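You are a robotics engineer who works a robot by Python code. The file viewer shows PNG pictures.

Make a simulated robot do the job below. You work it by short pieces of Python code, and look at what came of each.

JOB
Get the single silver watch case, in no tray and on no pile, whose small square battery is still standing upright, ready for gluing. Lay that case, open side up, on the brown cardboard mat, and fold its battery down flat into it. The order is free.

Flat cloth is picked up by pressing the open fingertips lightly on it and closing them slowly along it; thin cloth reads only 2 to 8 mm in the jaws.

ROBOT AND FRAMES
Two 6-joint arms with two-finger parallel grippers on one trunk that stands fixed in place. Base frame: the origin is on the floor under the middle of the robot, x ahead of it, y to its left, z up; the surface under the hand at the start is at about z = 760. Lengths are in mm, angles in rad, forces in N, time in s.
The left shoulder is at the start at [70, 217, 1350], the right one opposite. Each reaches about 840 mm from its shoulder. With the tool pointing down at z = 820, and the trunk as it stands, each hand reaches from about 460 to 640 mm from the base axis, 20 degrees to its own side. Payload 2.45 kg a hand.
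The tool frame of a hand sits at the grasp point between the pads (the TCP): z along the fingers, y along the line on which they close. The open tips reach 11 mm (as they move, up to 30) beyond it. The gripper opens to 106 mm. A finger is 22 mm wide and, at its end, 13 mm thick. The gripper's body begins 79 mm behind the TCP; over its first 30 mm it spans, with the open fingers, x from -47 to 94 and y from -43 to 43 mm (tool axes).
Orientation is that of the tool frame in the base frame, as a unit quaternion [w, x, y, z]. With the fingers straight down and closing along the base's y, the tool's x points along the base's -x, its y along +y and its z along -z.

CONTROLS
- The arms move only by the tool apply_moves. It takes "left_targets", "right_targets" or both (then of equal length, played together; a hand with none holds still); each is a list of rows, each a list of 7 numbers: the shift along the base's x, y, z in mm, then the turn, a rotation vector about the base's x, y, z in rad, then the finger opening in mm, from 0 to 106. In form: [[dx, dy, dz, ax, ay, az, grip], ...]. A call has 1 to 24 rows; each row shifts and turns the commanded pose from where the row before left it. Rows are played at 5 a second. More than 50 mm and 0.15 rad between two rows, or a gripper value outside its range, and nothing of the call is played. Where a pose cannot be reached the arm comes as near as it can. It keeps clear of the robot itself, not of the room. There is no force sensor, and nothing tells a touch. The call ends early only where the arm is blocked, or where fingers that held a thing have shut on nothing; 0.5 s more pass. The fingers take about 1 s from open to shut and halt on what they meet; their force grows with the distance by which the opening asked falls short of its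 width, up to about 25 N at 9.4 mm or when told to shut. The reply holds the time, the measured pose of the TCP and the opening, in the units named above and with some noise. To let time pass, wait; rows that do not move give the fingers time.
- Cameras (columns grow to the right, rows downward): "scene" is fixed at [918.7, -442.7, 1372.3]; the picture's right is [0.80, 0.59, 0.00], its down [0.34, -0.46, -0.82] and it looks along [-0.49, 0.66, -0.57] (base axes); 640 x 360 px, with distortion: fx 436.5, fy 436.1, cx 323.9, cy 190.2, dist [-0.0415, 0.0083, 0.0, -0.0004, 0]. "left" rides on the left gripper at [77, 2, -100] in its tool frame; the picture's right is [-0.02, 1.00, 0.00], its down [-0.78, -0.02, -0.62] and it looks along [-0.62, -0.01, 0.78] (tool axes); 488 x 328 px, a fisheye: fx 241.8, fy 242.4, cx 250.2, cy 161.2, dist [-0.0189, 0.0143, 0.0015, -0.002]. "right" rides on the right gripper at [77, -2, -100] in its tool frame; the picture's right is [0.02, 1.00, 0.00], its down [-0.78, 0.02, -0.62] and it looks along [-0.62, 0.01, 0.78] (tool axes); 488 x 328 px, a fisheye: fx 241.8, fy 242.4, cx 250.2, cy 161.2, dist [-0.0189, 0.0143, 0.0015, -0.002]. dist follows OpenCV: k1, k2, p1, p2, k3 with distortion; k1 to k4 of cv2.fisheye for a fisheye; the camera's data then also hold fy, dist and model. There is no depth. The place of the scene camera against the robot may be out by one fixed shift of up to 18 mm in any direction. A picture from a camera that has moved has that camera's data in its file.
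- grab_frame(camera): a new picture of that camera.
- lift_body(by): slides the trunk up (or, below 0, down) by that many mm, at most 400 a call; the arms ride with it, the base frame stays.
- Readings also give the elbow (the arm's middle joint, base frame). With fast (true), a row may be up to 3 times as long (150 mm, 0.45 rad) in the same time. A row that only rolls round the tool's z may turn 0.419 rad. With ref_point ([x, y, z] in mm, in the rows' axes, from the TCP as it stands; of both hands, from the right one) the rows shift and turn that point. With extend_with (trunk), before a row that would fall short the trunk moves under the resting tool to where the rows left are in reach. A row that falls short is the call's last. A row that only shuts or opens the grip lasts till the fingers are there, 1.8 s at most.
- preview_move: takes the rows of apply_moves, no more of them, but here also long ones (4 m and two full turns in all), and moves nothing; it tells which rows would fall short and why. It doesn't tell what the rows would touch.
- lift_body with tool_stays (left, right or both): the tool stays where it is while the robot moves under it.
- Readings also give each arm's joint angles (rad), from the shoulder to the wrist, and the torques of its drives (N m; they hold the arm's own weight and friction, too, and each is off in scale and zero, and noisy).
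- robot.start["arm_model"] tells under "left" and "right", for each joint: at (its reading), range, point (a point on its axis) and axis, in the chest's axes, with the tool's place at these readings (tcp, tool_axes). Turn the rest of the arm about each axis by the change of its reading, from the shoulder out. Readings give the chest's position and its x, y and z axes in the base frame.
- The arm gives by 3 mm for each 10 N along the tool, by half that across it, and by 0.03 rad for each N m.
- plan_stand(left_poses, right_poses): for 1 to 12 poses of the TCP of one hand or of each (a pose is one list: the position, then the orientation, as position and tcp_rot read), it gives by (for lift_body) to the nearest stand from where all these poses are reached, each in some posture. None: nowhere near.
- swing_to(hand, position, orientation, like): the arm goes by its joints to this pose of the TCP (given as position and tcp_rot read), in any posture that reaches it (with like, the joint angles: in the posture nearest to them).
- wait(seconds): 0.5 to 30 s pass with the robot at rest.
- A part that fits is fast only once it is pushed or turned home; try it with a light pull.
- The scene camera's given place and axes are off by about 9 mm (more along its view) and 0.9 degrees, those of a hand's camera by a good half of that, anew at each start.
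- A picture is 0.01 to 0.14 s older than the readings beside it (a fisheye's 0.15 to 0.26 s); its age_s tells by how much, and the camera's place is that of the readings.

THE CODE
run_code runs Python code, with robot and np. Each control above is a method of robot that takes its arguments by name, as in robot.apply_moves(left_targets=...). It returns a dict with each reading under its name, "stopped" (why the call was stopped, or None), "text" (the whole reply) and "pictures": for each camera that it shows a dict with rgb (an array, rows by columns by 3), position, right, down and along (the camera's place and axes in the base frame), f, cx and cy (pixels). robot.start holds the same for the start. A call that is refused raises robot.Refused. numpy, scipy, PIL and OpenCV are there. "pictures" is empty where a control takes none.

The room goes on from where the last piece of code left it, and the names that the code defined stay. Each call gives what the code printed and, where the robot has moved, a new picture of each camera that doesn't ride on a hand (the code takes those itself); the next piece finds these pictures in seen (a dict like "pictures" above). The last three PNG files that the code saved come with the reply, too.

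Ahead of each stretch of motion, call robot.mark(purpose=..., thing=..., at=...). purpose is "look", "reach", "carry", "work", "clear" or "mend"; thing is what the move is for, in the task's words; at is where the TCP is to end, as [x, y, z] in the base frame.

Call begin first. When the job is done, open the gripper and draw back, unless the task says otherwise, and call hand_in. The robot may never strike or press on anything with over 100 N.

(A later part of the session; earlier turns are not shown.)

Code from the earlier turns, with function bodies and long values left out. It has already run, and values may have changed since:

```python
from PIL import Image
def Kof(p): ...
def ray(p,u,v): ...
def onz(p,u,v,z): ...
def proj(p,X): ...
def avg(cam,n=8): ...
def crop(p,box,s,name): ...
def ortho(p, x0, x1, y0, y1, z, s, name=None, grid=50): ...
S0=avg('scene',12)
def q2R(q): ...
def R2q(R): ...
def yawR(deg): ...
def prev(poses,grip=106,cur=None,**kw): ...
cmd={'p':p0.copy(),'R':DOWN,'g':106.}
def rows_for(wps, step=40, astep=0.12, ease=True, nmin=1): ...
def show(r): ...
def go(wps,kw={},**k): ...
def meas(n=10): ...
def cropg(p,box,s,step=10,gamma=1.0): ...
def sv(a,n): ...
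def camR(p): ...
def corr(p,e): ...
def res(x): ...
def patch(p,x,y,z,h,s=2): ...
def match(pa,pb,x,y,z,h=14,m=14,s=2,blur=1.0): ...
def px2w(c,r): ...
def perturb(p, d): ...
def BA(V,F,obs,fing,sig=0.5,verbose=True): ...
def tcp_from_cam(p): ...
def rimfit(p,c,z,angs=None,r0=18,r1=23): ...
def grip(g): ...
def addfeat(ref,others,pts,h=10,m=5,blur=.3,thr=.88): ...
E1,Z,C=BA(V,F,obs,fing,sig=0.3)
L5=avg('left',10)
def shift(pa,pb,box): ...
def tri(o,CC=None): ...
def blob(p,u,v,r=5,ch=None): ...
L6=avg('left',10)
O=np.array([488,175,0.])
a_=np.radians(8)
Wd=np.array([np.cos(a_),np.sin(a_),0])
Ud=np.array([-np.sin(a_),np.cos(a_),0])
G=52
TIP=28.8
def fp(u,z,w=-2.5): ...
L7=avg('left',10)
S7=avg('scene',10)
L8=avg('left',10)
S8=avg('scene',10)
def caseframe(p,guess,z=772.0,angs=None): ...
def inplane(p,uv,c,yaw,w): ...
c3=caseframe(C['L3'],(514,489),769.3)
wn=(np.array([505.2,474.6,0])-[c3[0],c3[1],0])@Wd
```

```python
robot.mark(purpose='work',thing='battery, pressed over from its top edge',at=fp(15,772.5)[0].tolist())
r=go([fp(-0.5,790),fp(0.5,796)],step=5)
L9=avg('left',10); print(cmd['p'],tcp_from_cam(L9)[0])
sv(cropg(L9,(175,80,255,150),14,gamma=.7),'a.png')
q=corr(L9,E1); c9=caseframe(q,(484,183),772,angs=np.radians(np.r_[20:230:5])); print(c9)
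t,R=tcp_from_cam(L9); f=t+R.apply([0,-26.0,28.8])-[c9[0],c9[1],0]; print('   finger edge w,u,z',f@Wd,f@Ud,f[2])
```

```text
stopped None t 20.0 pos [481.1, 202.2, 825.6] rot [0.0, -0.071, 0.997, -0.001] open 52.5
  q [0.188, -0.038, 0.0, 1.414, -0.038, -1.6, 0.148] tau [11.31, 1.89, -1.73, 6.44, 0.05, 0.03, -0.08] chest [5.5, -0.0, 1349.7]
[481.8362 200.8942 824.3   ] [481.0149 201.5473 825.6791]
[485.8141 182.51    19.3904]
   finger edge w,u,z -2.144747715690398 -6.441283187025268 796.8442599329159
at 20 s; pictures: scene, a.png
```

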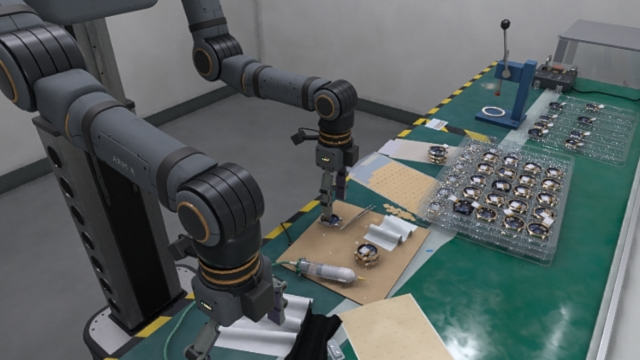

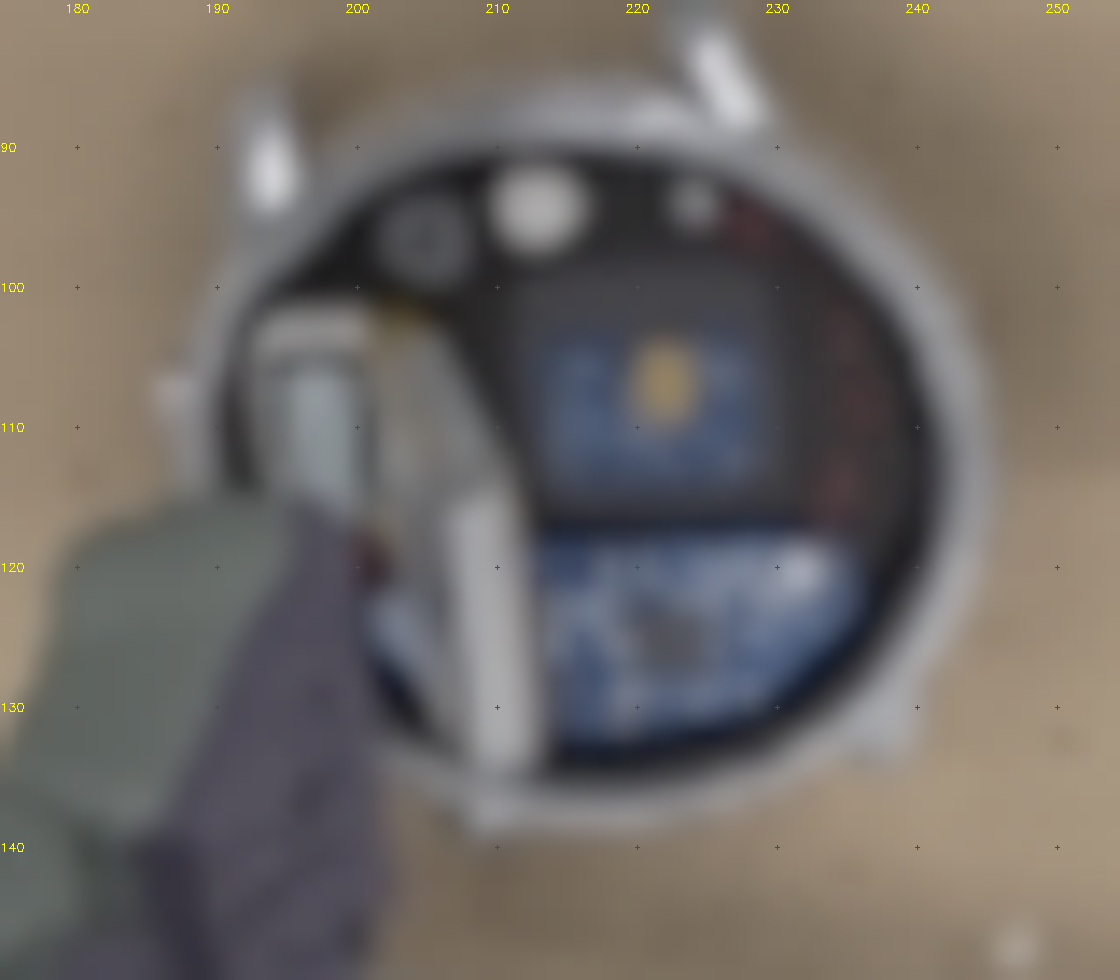

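```python
print(inplane(q,(209.3,115.3),c9,8,wn))
r=go([fp(5.5,795),fp(6.7,792.6),fp(10.5,790.3),fp(14,787.1),fp(15.5,783)],step=3.5)
def look(tag,guess=(485,183)):
    p=avg('left',10); q=corr(p,E1); c=caseframe(q,guess,772,angs=np.radians(np.r_[60:250:5])); t,R=tcp_from_cam(p); print(cmd['p'],t,'case',c)
    f=t+R.apply([0,-26.0,28.8])-[c[0],c[1],0]; print('   finger edge w,u,z',f@Wd,f@Ud,f[2])
    u,v=proj(q,[c[0],c[1],772])[0].astype(int); sv(cropg(p,(u-42,v-38,u+42,v+38),13,gamma=.7),tag); return p,q,c
L10,q10,c10=look('a.png')
S10=avg('scene',10); sv(cropg(S10,(300,190,360,245),16,gamma=.8),'c.png')
```

```text
[ -0.5 794.3]
stopped None t 21.8 pos [478.8, 215.6, 811.8] rot [0.0, -0.071, 0.997, -0.001] open 52.5
  q [0.183, -0.002, 0.0, 1.379, -0.002, -1.56, 0.141] tau [11.13, 2.39, -1.65, 6.09, 0.09, 0.16, -0.06] chest [5.6, 0.1, 1349.6]
[479.7486 215.7482 811.3   ] [478.7965 214.6965 812.5695] case [485.5427 182.3702  19.3399]
   finger edge w,u,z -2.2367547817365714 7.01278232949742 783.7134986686705
at 22 s; pictures: scene, a.png, c.png
```

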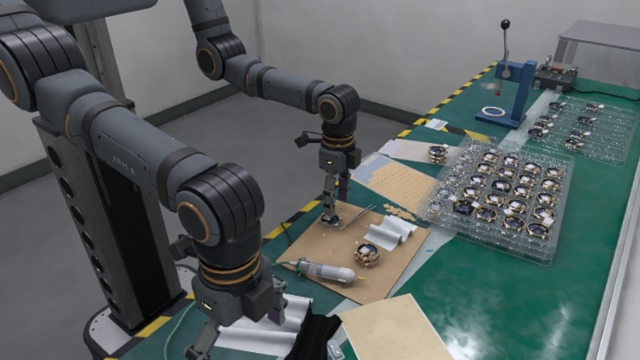

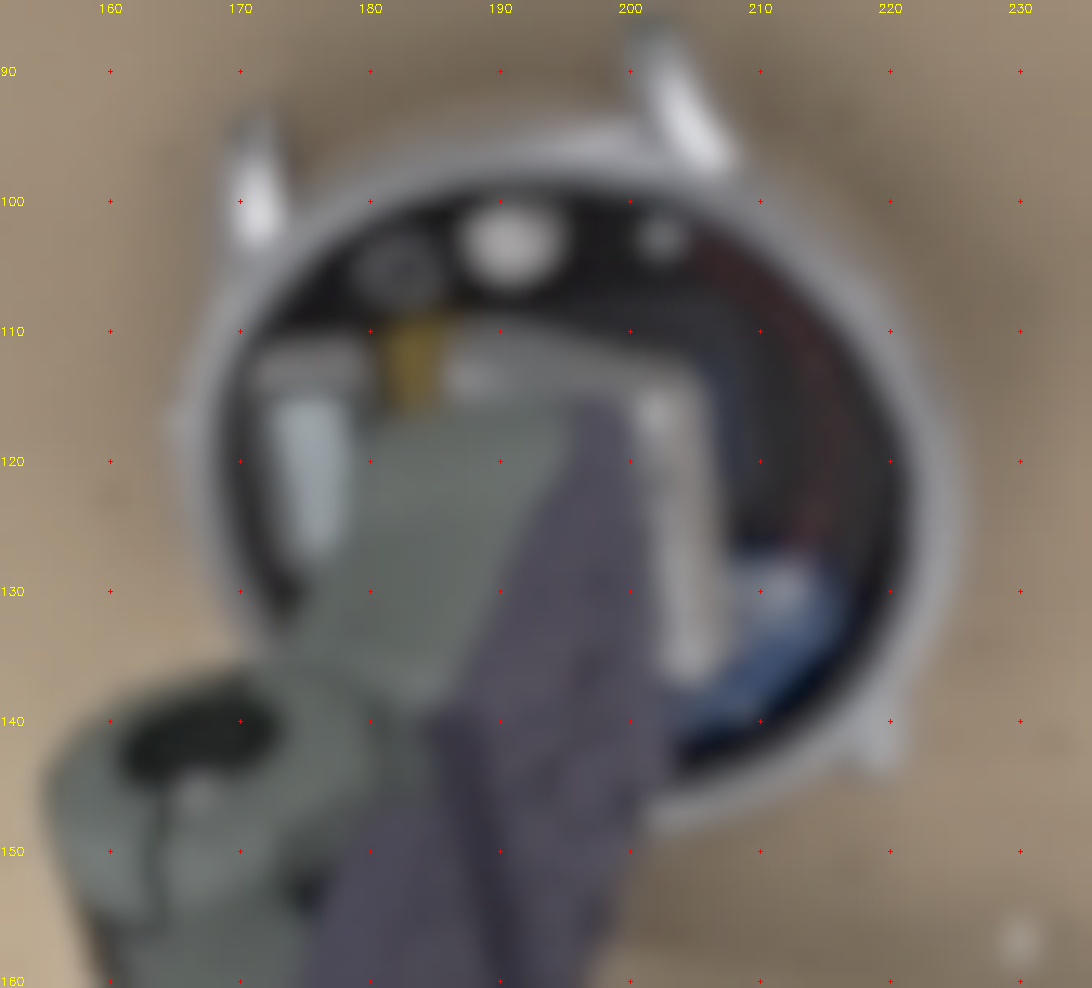

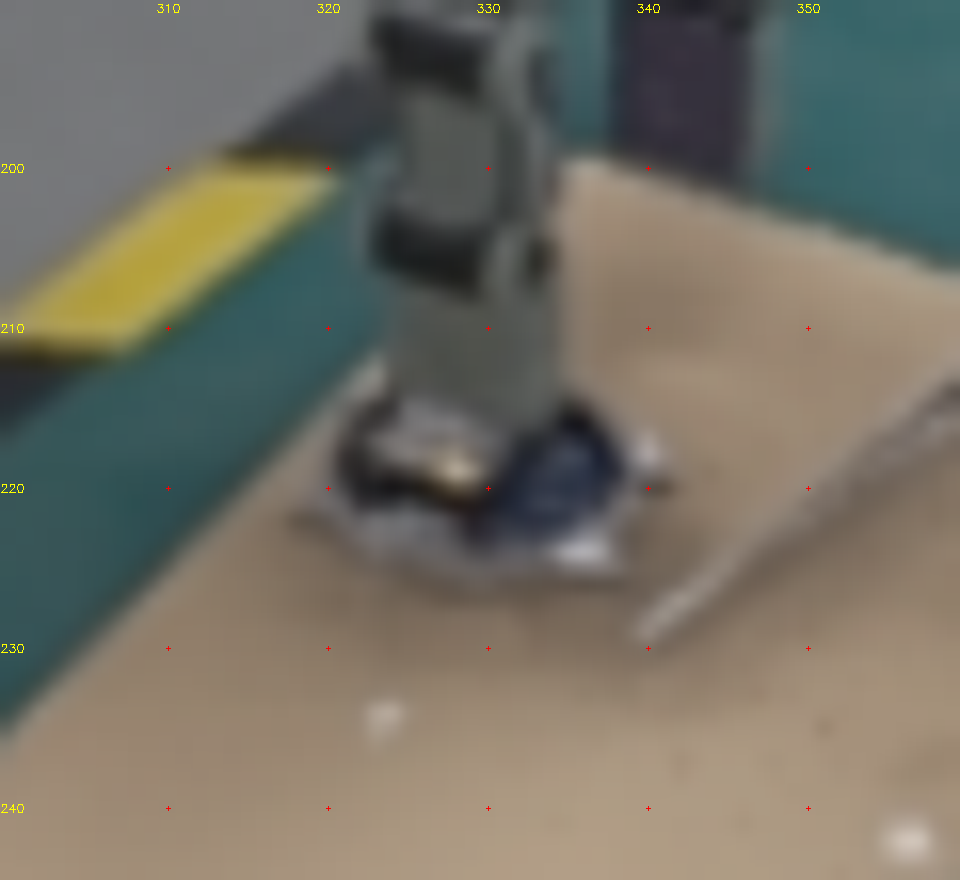

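```python
print(inplane(q10,(203,114),c10,8,wn))
r=go([fp(16,778,-3),fp(16,772.0,-3)],step=3.5)
L11,q11,c11=look('a.png')
S11=avg('scene',10); sv(cropg(S11,(300,190,360,245),16,gamma=.8),'c.png')
```

```text
[  8.5 778.9]
stopped None t 22.9 pos [479.8, 217.1, 802.1] rot [0.0, -0.071, 0.997, -0.001] open 52.5
  q [0.188, 0.0, 0.0, 1.342, 0.0, -1.527, 0.141] tau [10.37, 1.03, -1.64, 5.68, 0.19, 0.11, -0.06] chest [5.3, 0.2, 1349.7]
[479.1839 216.1737 800.3   ] [478.9424 215.6404 802.643 ] case [485.5607 181.9991  19.1956]
   finger edge w,u,z -1.8860962906582754 8.262791245104236 773.8179106107555
at 23 s; pictures: scene, a.png, c.png
```

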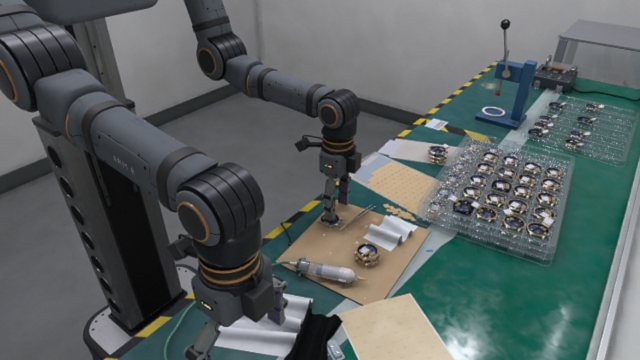

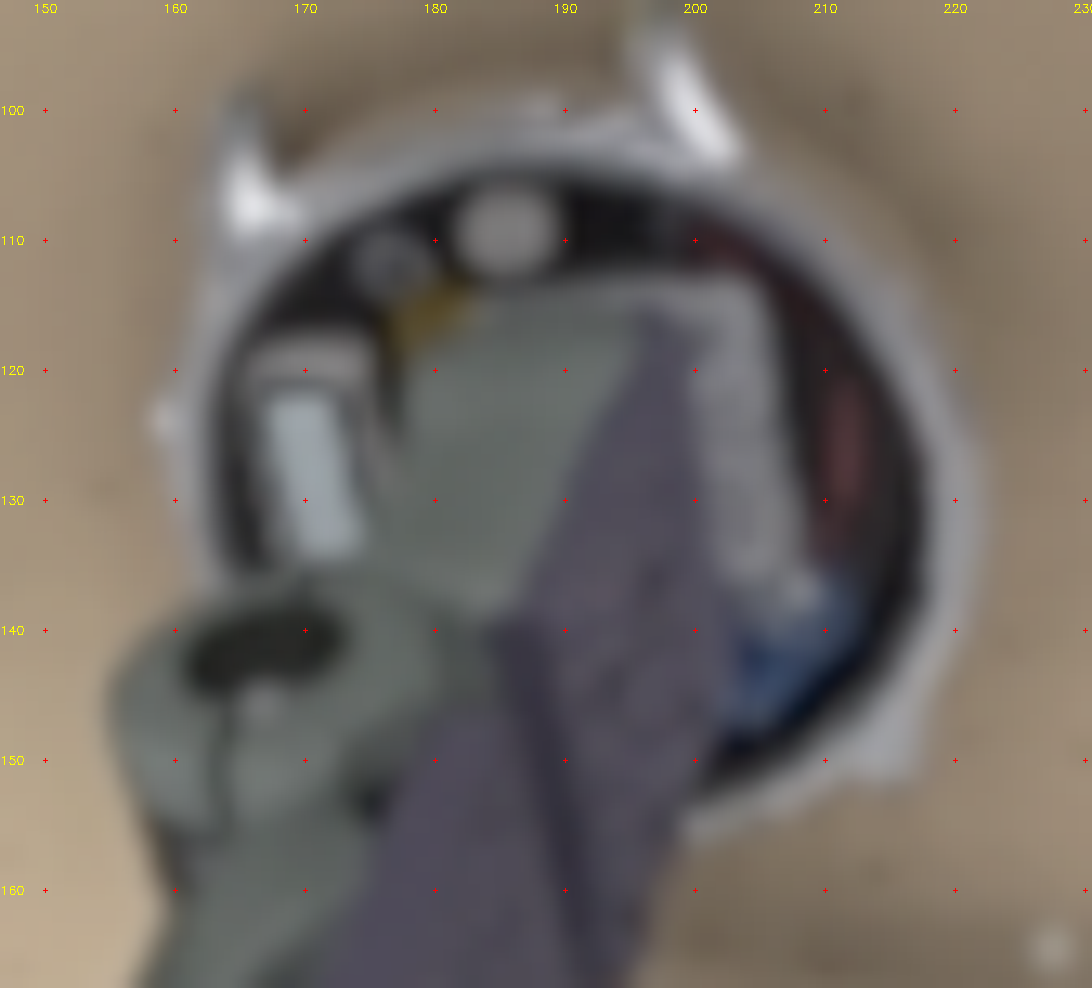

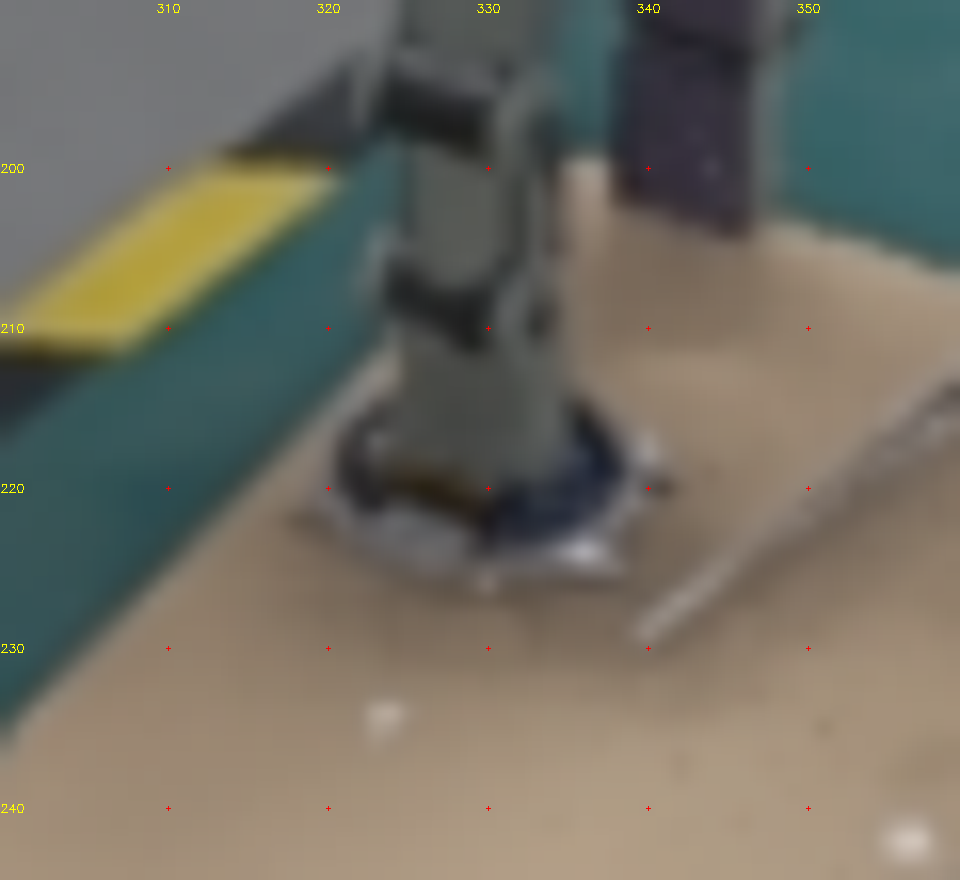

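```python
r=go([fp(16,770.5,-3)],step=1.5)
L12,q12,c12=look('a.png')
print('rim shift',shift(L11,L12,(208,105,228,155)),'lugs',shift(L11,L12,(160,92,208,111)),'battery edge',shift(L11,L12,(201,111,210,136)),'finger',shift(L11,L12,(156,138,180,160)))
```

```text
stopped None t 23.5 pos [478.5, 216.8, 801.6] rot [0.0, -0.071, 0.997, -0.002] open 52.5
  q [0.187, 0.0, 0.0, 1.34, 0.003, -1.525, 0.141] tau [10.55, 2.41, -1.72, 4.47, -0.01, 0.09, -0.09] chest [5.1, -0.0, 1349.7]
[479.1839 216.1737 798.8   ] [478.3422 215.483  803.2969] case [486.1001 181.9023  19.5776]
   finger edge w,u,z -2.9744039460885316 8.25748360496173 774.5657837616408
rim shift (0.9907293808079436, array([0.8268, 0.6463])) lugs (0.9756406619214695, array([0.5025, 0.2941])) battery edge (0.9752317807430619, array([1.0151, 0.2829])) finger (0.994729853260216, array([ 0.3488, -0.028 ]))
at 24 s; pictures: scene, a.png
```

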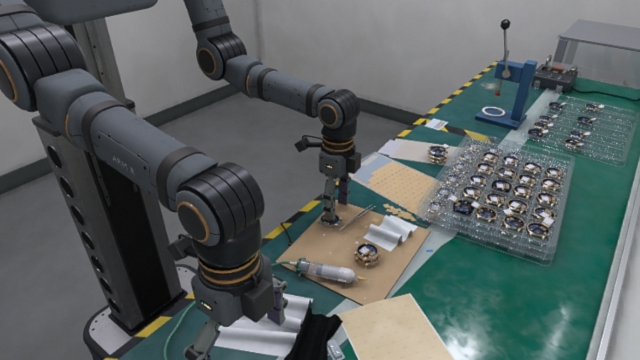

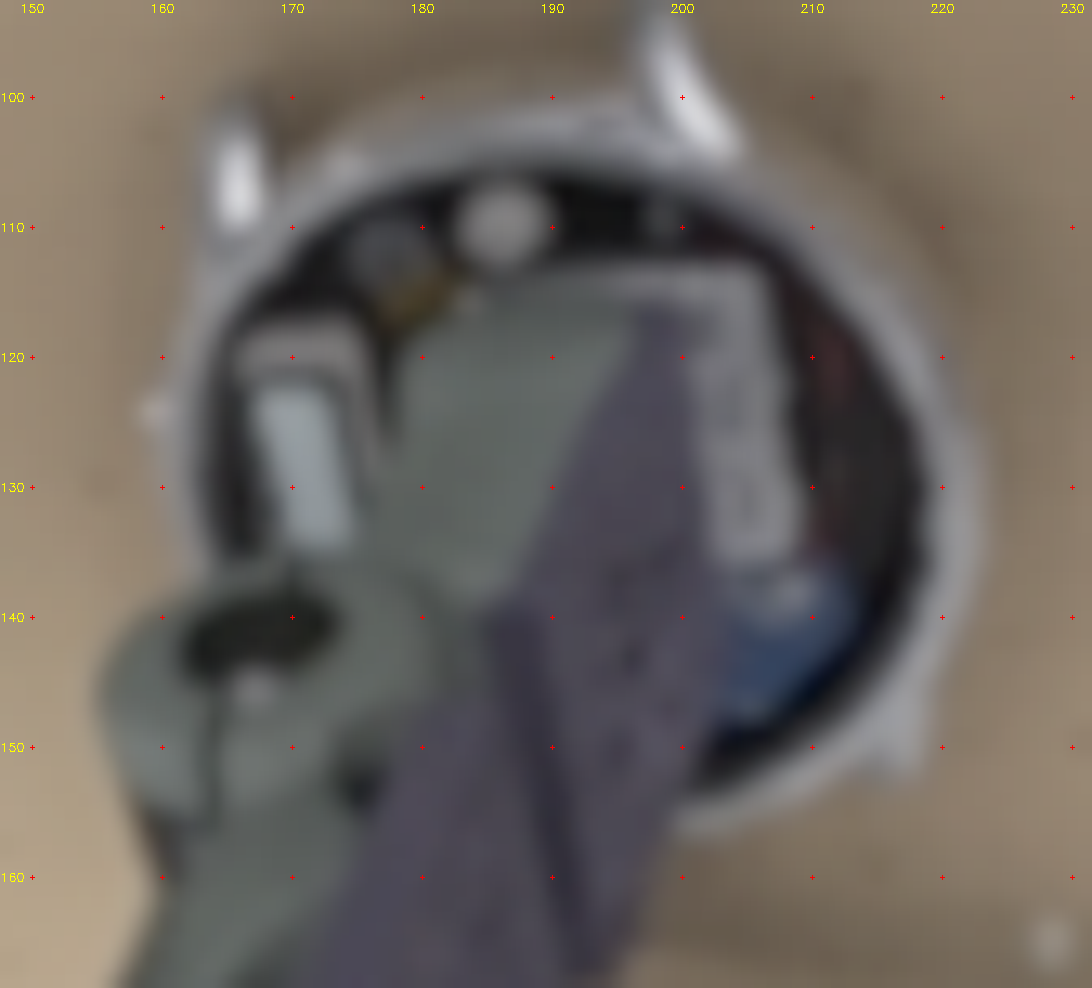

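```python
robot.mark(purpose='clear',thing='watch case with folded battery',at=[470,216,890])
r=go([fp(16,800,-3)],step=8)
L13,q13,c13=look('a.png')
S13=avg('scene',10); sv(cropg(S13,(305,200,390,275),12,gamma=.8),'c.png')
ortho(q13,445,525,142,222,772,12,'b.png',grid=10)
```

```text
stopped None t 24.9 pos [478.4, 216.0, 829.3] rot [-0.001, -0.071, 0.997, 0.0] open 52.5
  q [0.176, 0.002, 0.0, 1.44, 0.003, -1.614, 0.141] tau [12.12, 2.24, -1.86, 6.32, 0.06, 0.02, -0.08] chest [5.4, 0.1, 1349.6]
[479.1839 216.1737 828.3   ] [477.5543 217.213  828.7733] case [485.2438 182.2759  19.3815]
   finger edge w,u,z -2.772043067487474 9.672774379744892 799.9683435106573
at 25 s; pictures: scene, a.png, c.png, b.png
```

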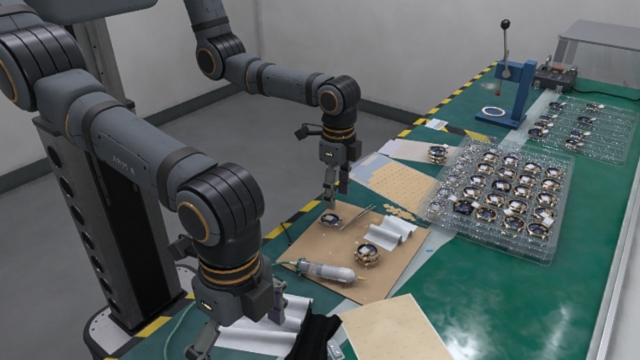

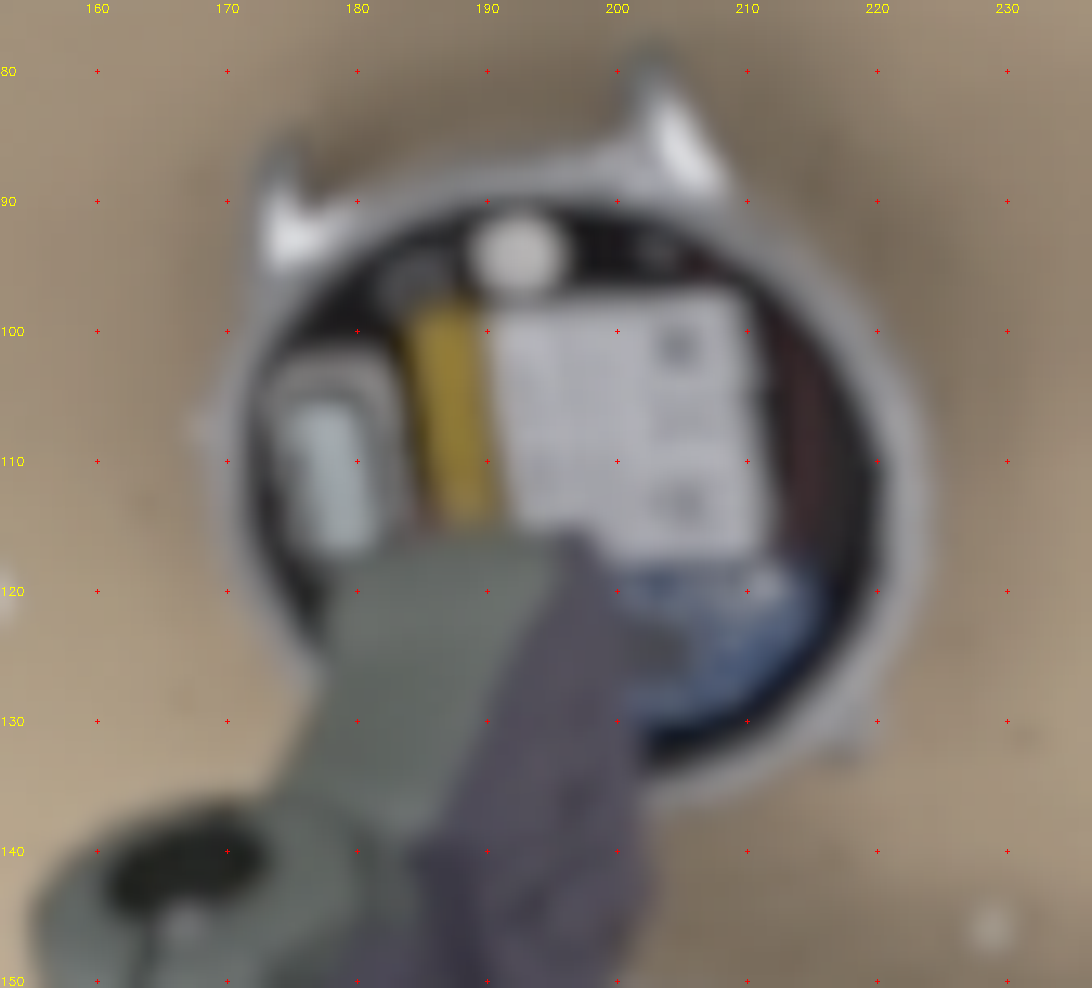

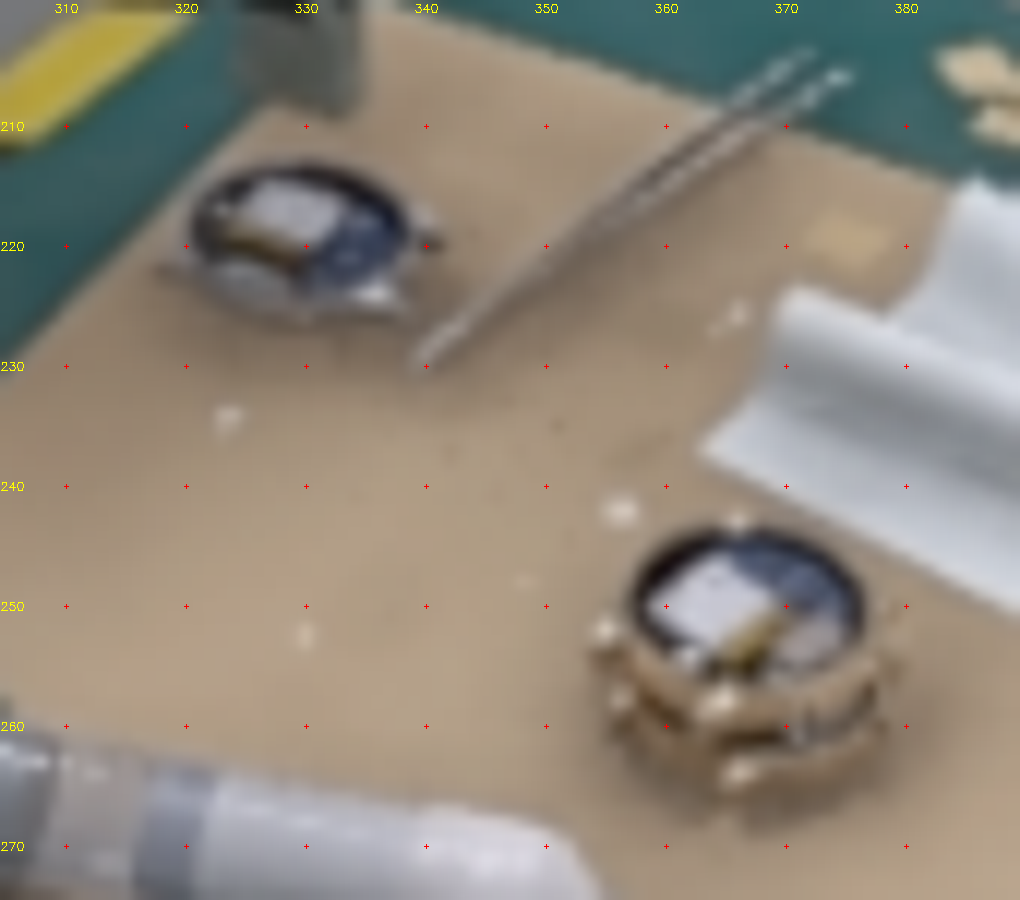

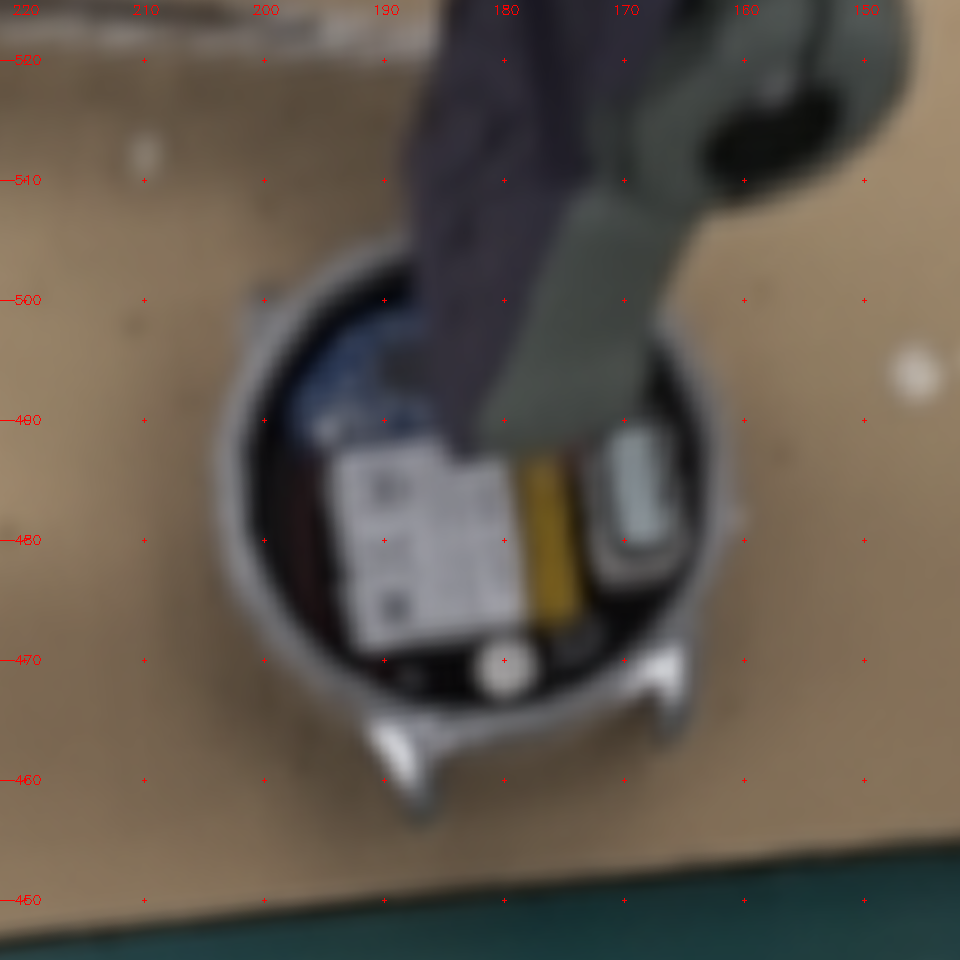

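```python
robot.mark(purpose='clear',thing='watch case with folded battery',at=[465,240,910])
r=go([([465,240,910],yawR(8),106)],step=20)
L14=avg('left',10); crop(L14,(0,0,488,328),2,'l.png')
ortho(corr(L14,E1),440,540,132,232,772,9,'b.png',grid=10)
S14=avg('scene',10)
sv(np.vstack([np.array(Image.fromarray(s['rgb']).crop((260,120,580,320)).resize((960,600),Image.BICUBIC)) for s in [S0,S14]]),'c.png')
```

```text
stopped None t 26.7 pos [465.1, 240.5, 911.3] rot [0.001, -0.07, 0.998, -0.001] open 106.0
  q [0.154, 0.086, 0.0, 1.723, 0.089, -1.869, 0.155] tau [10.67, 3.62, -1.51, 6.33, 0.15, 0.07, -0.01] chest [5.6, 0.2, 1349.6]
at 27 s; pictures: scene, l.png, b.png, c.png
```

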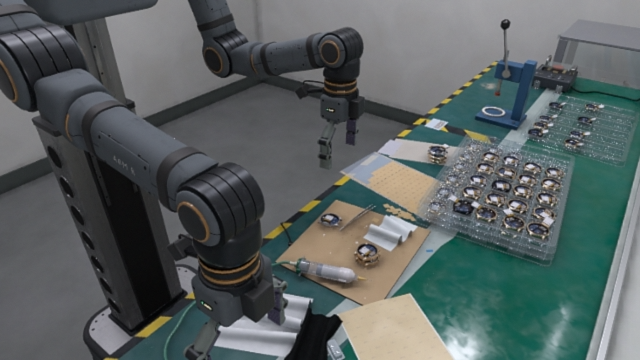

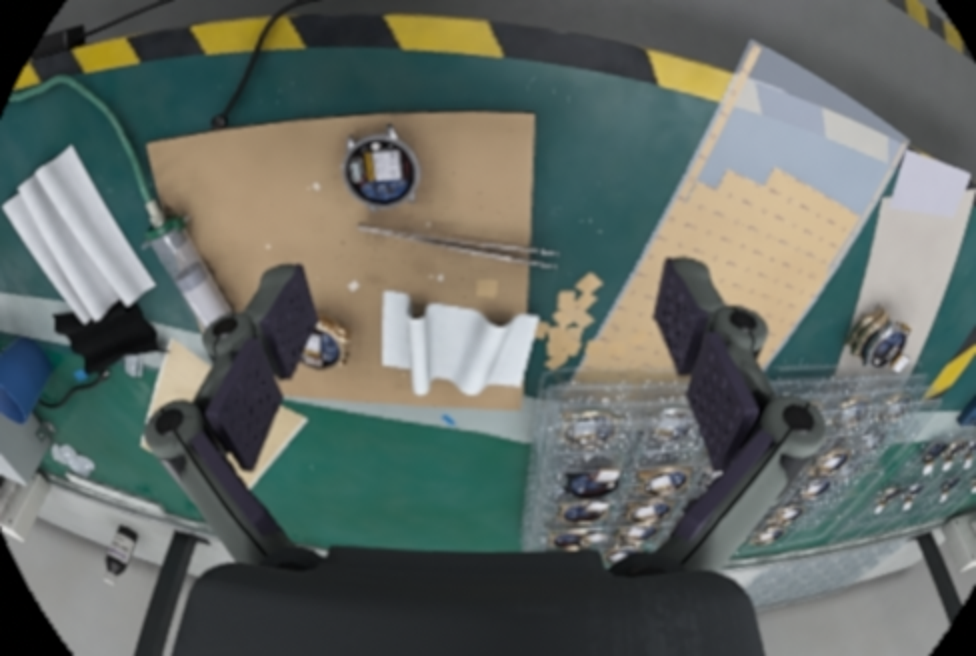

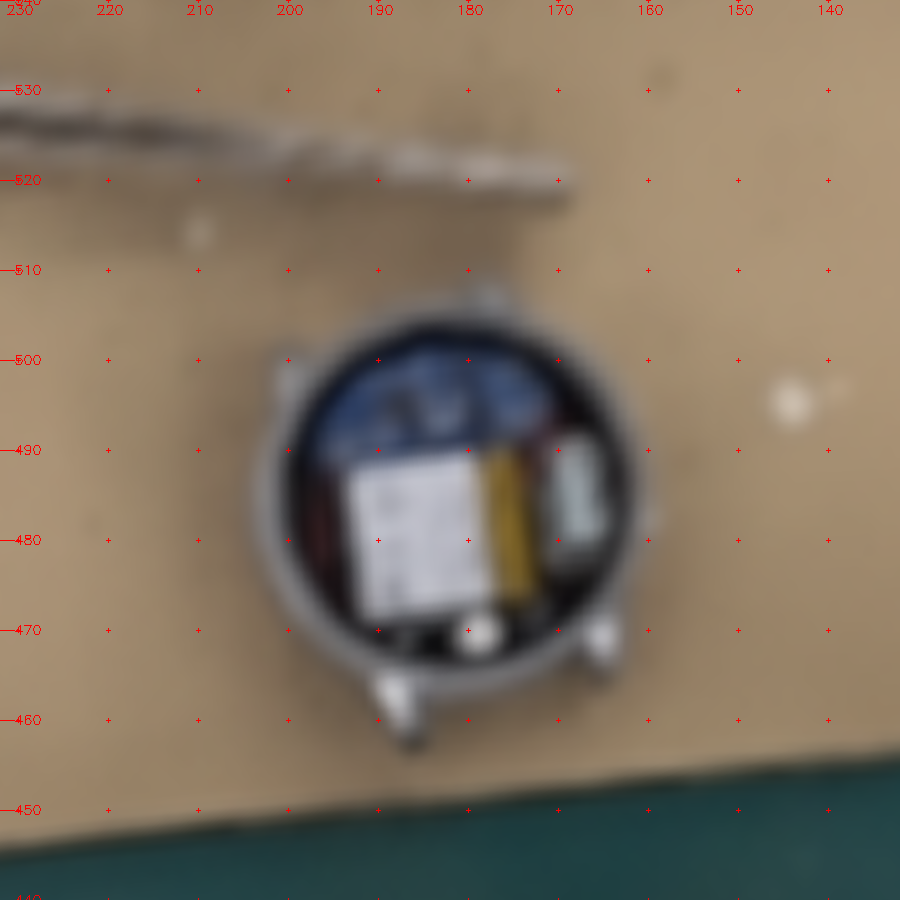

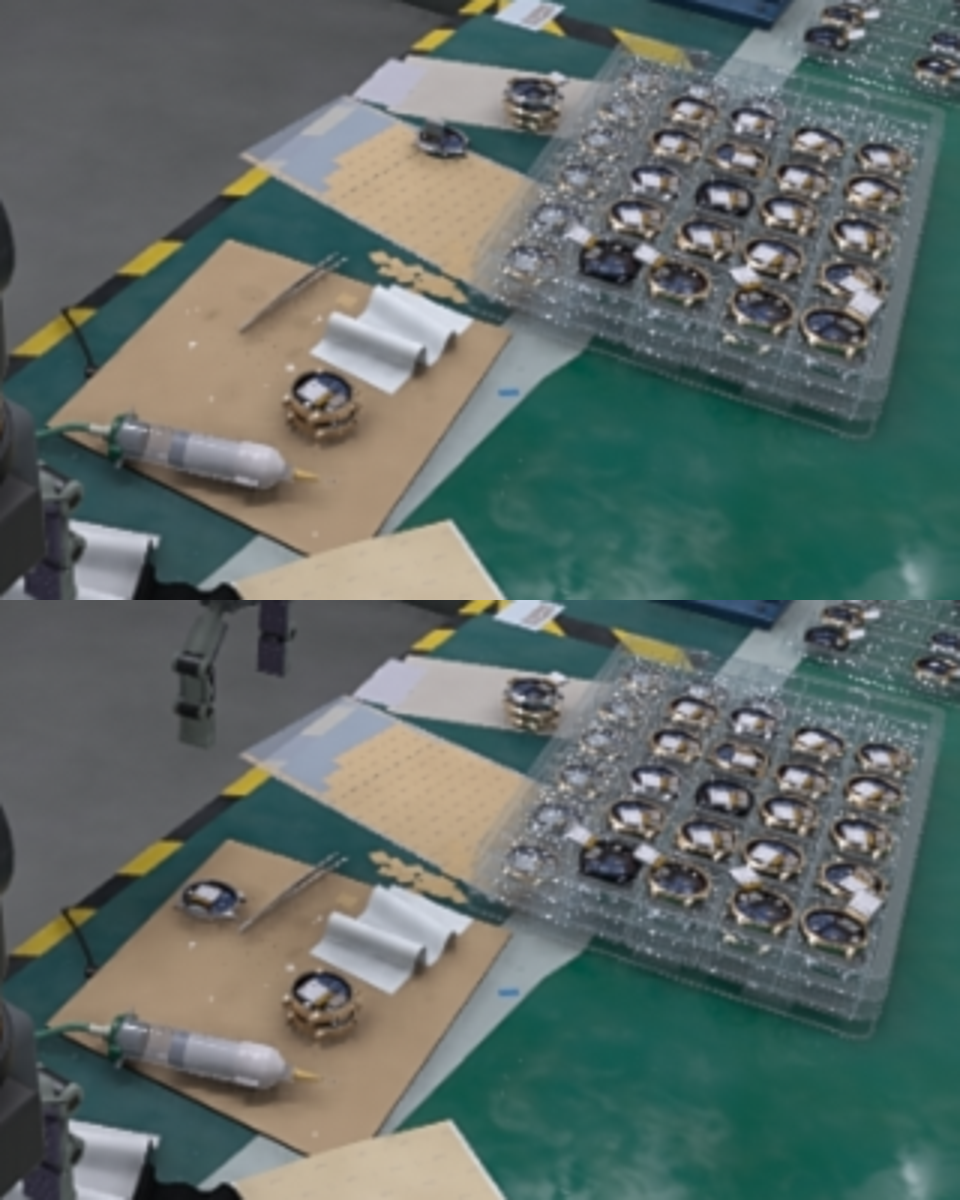

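Request:
hand_in()

```text
Handed in.
```

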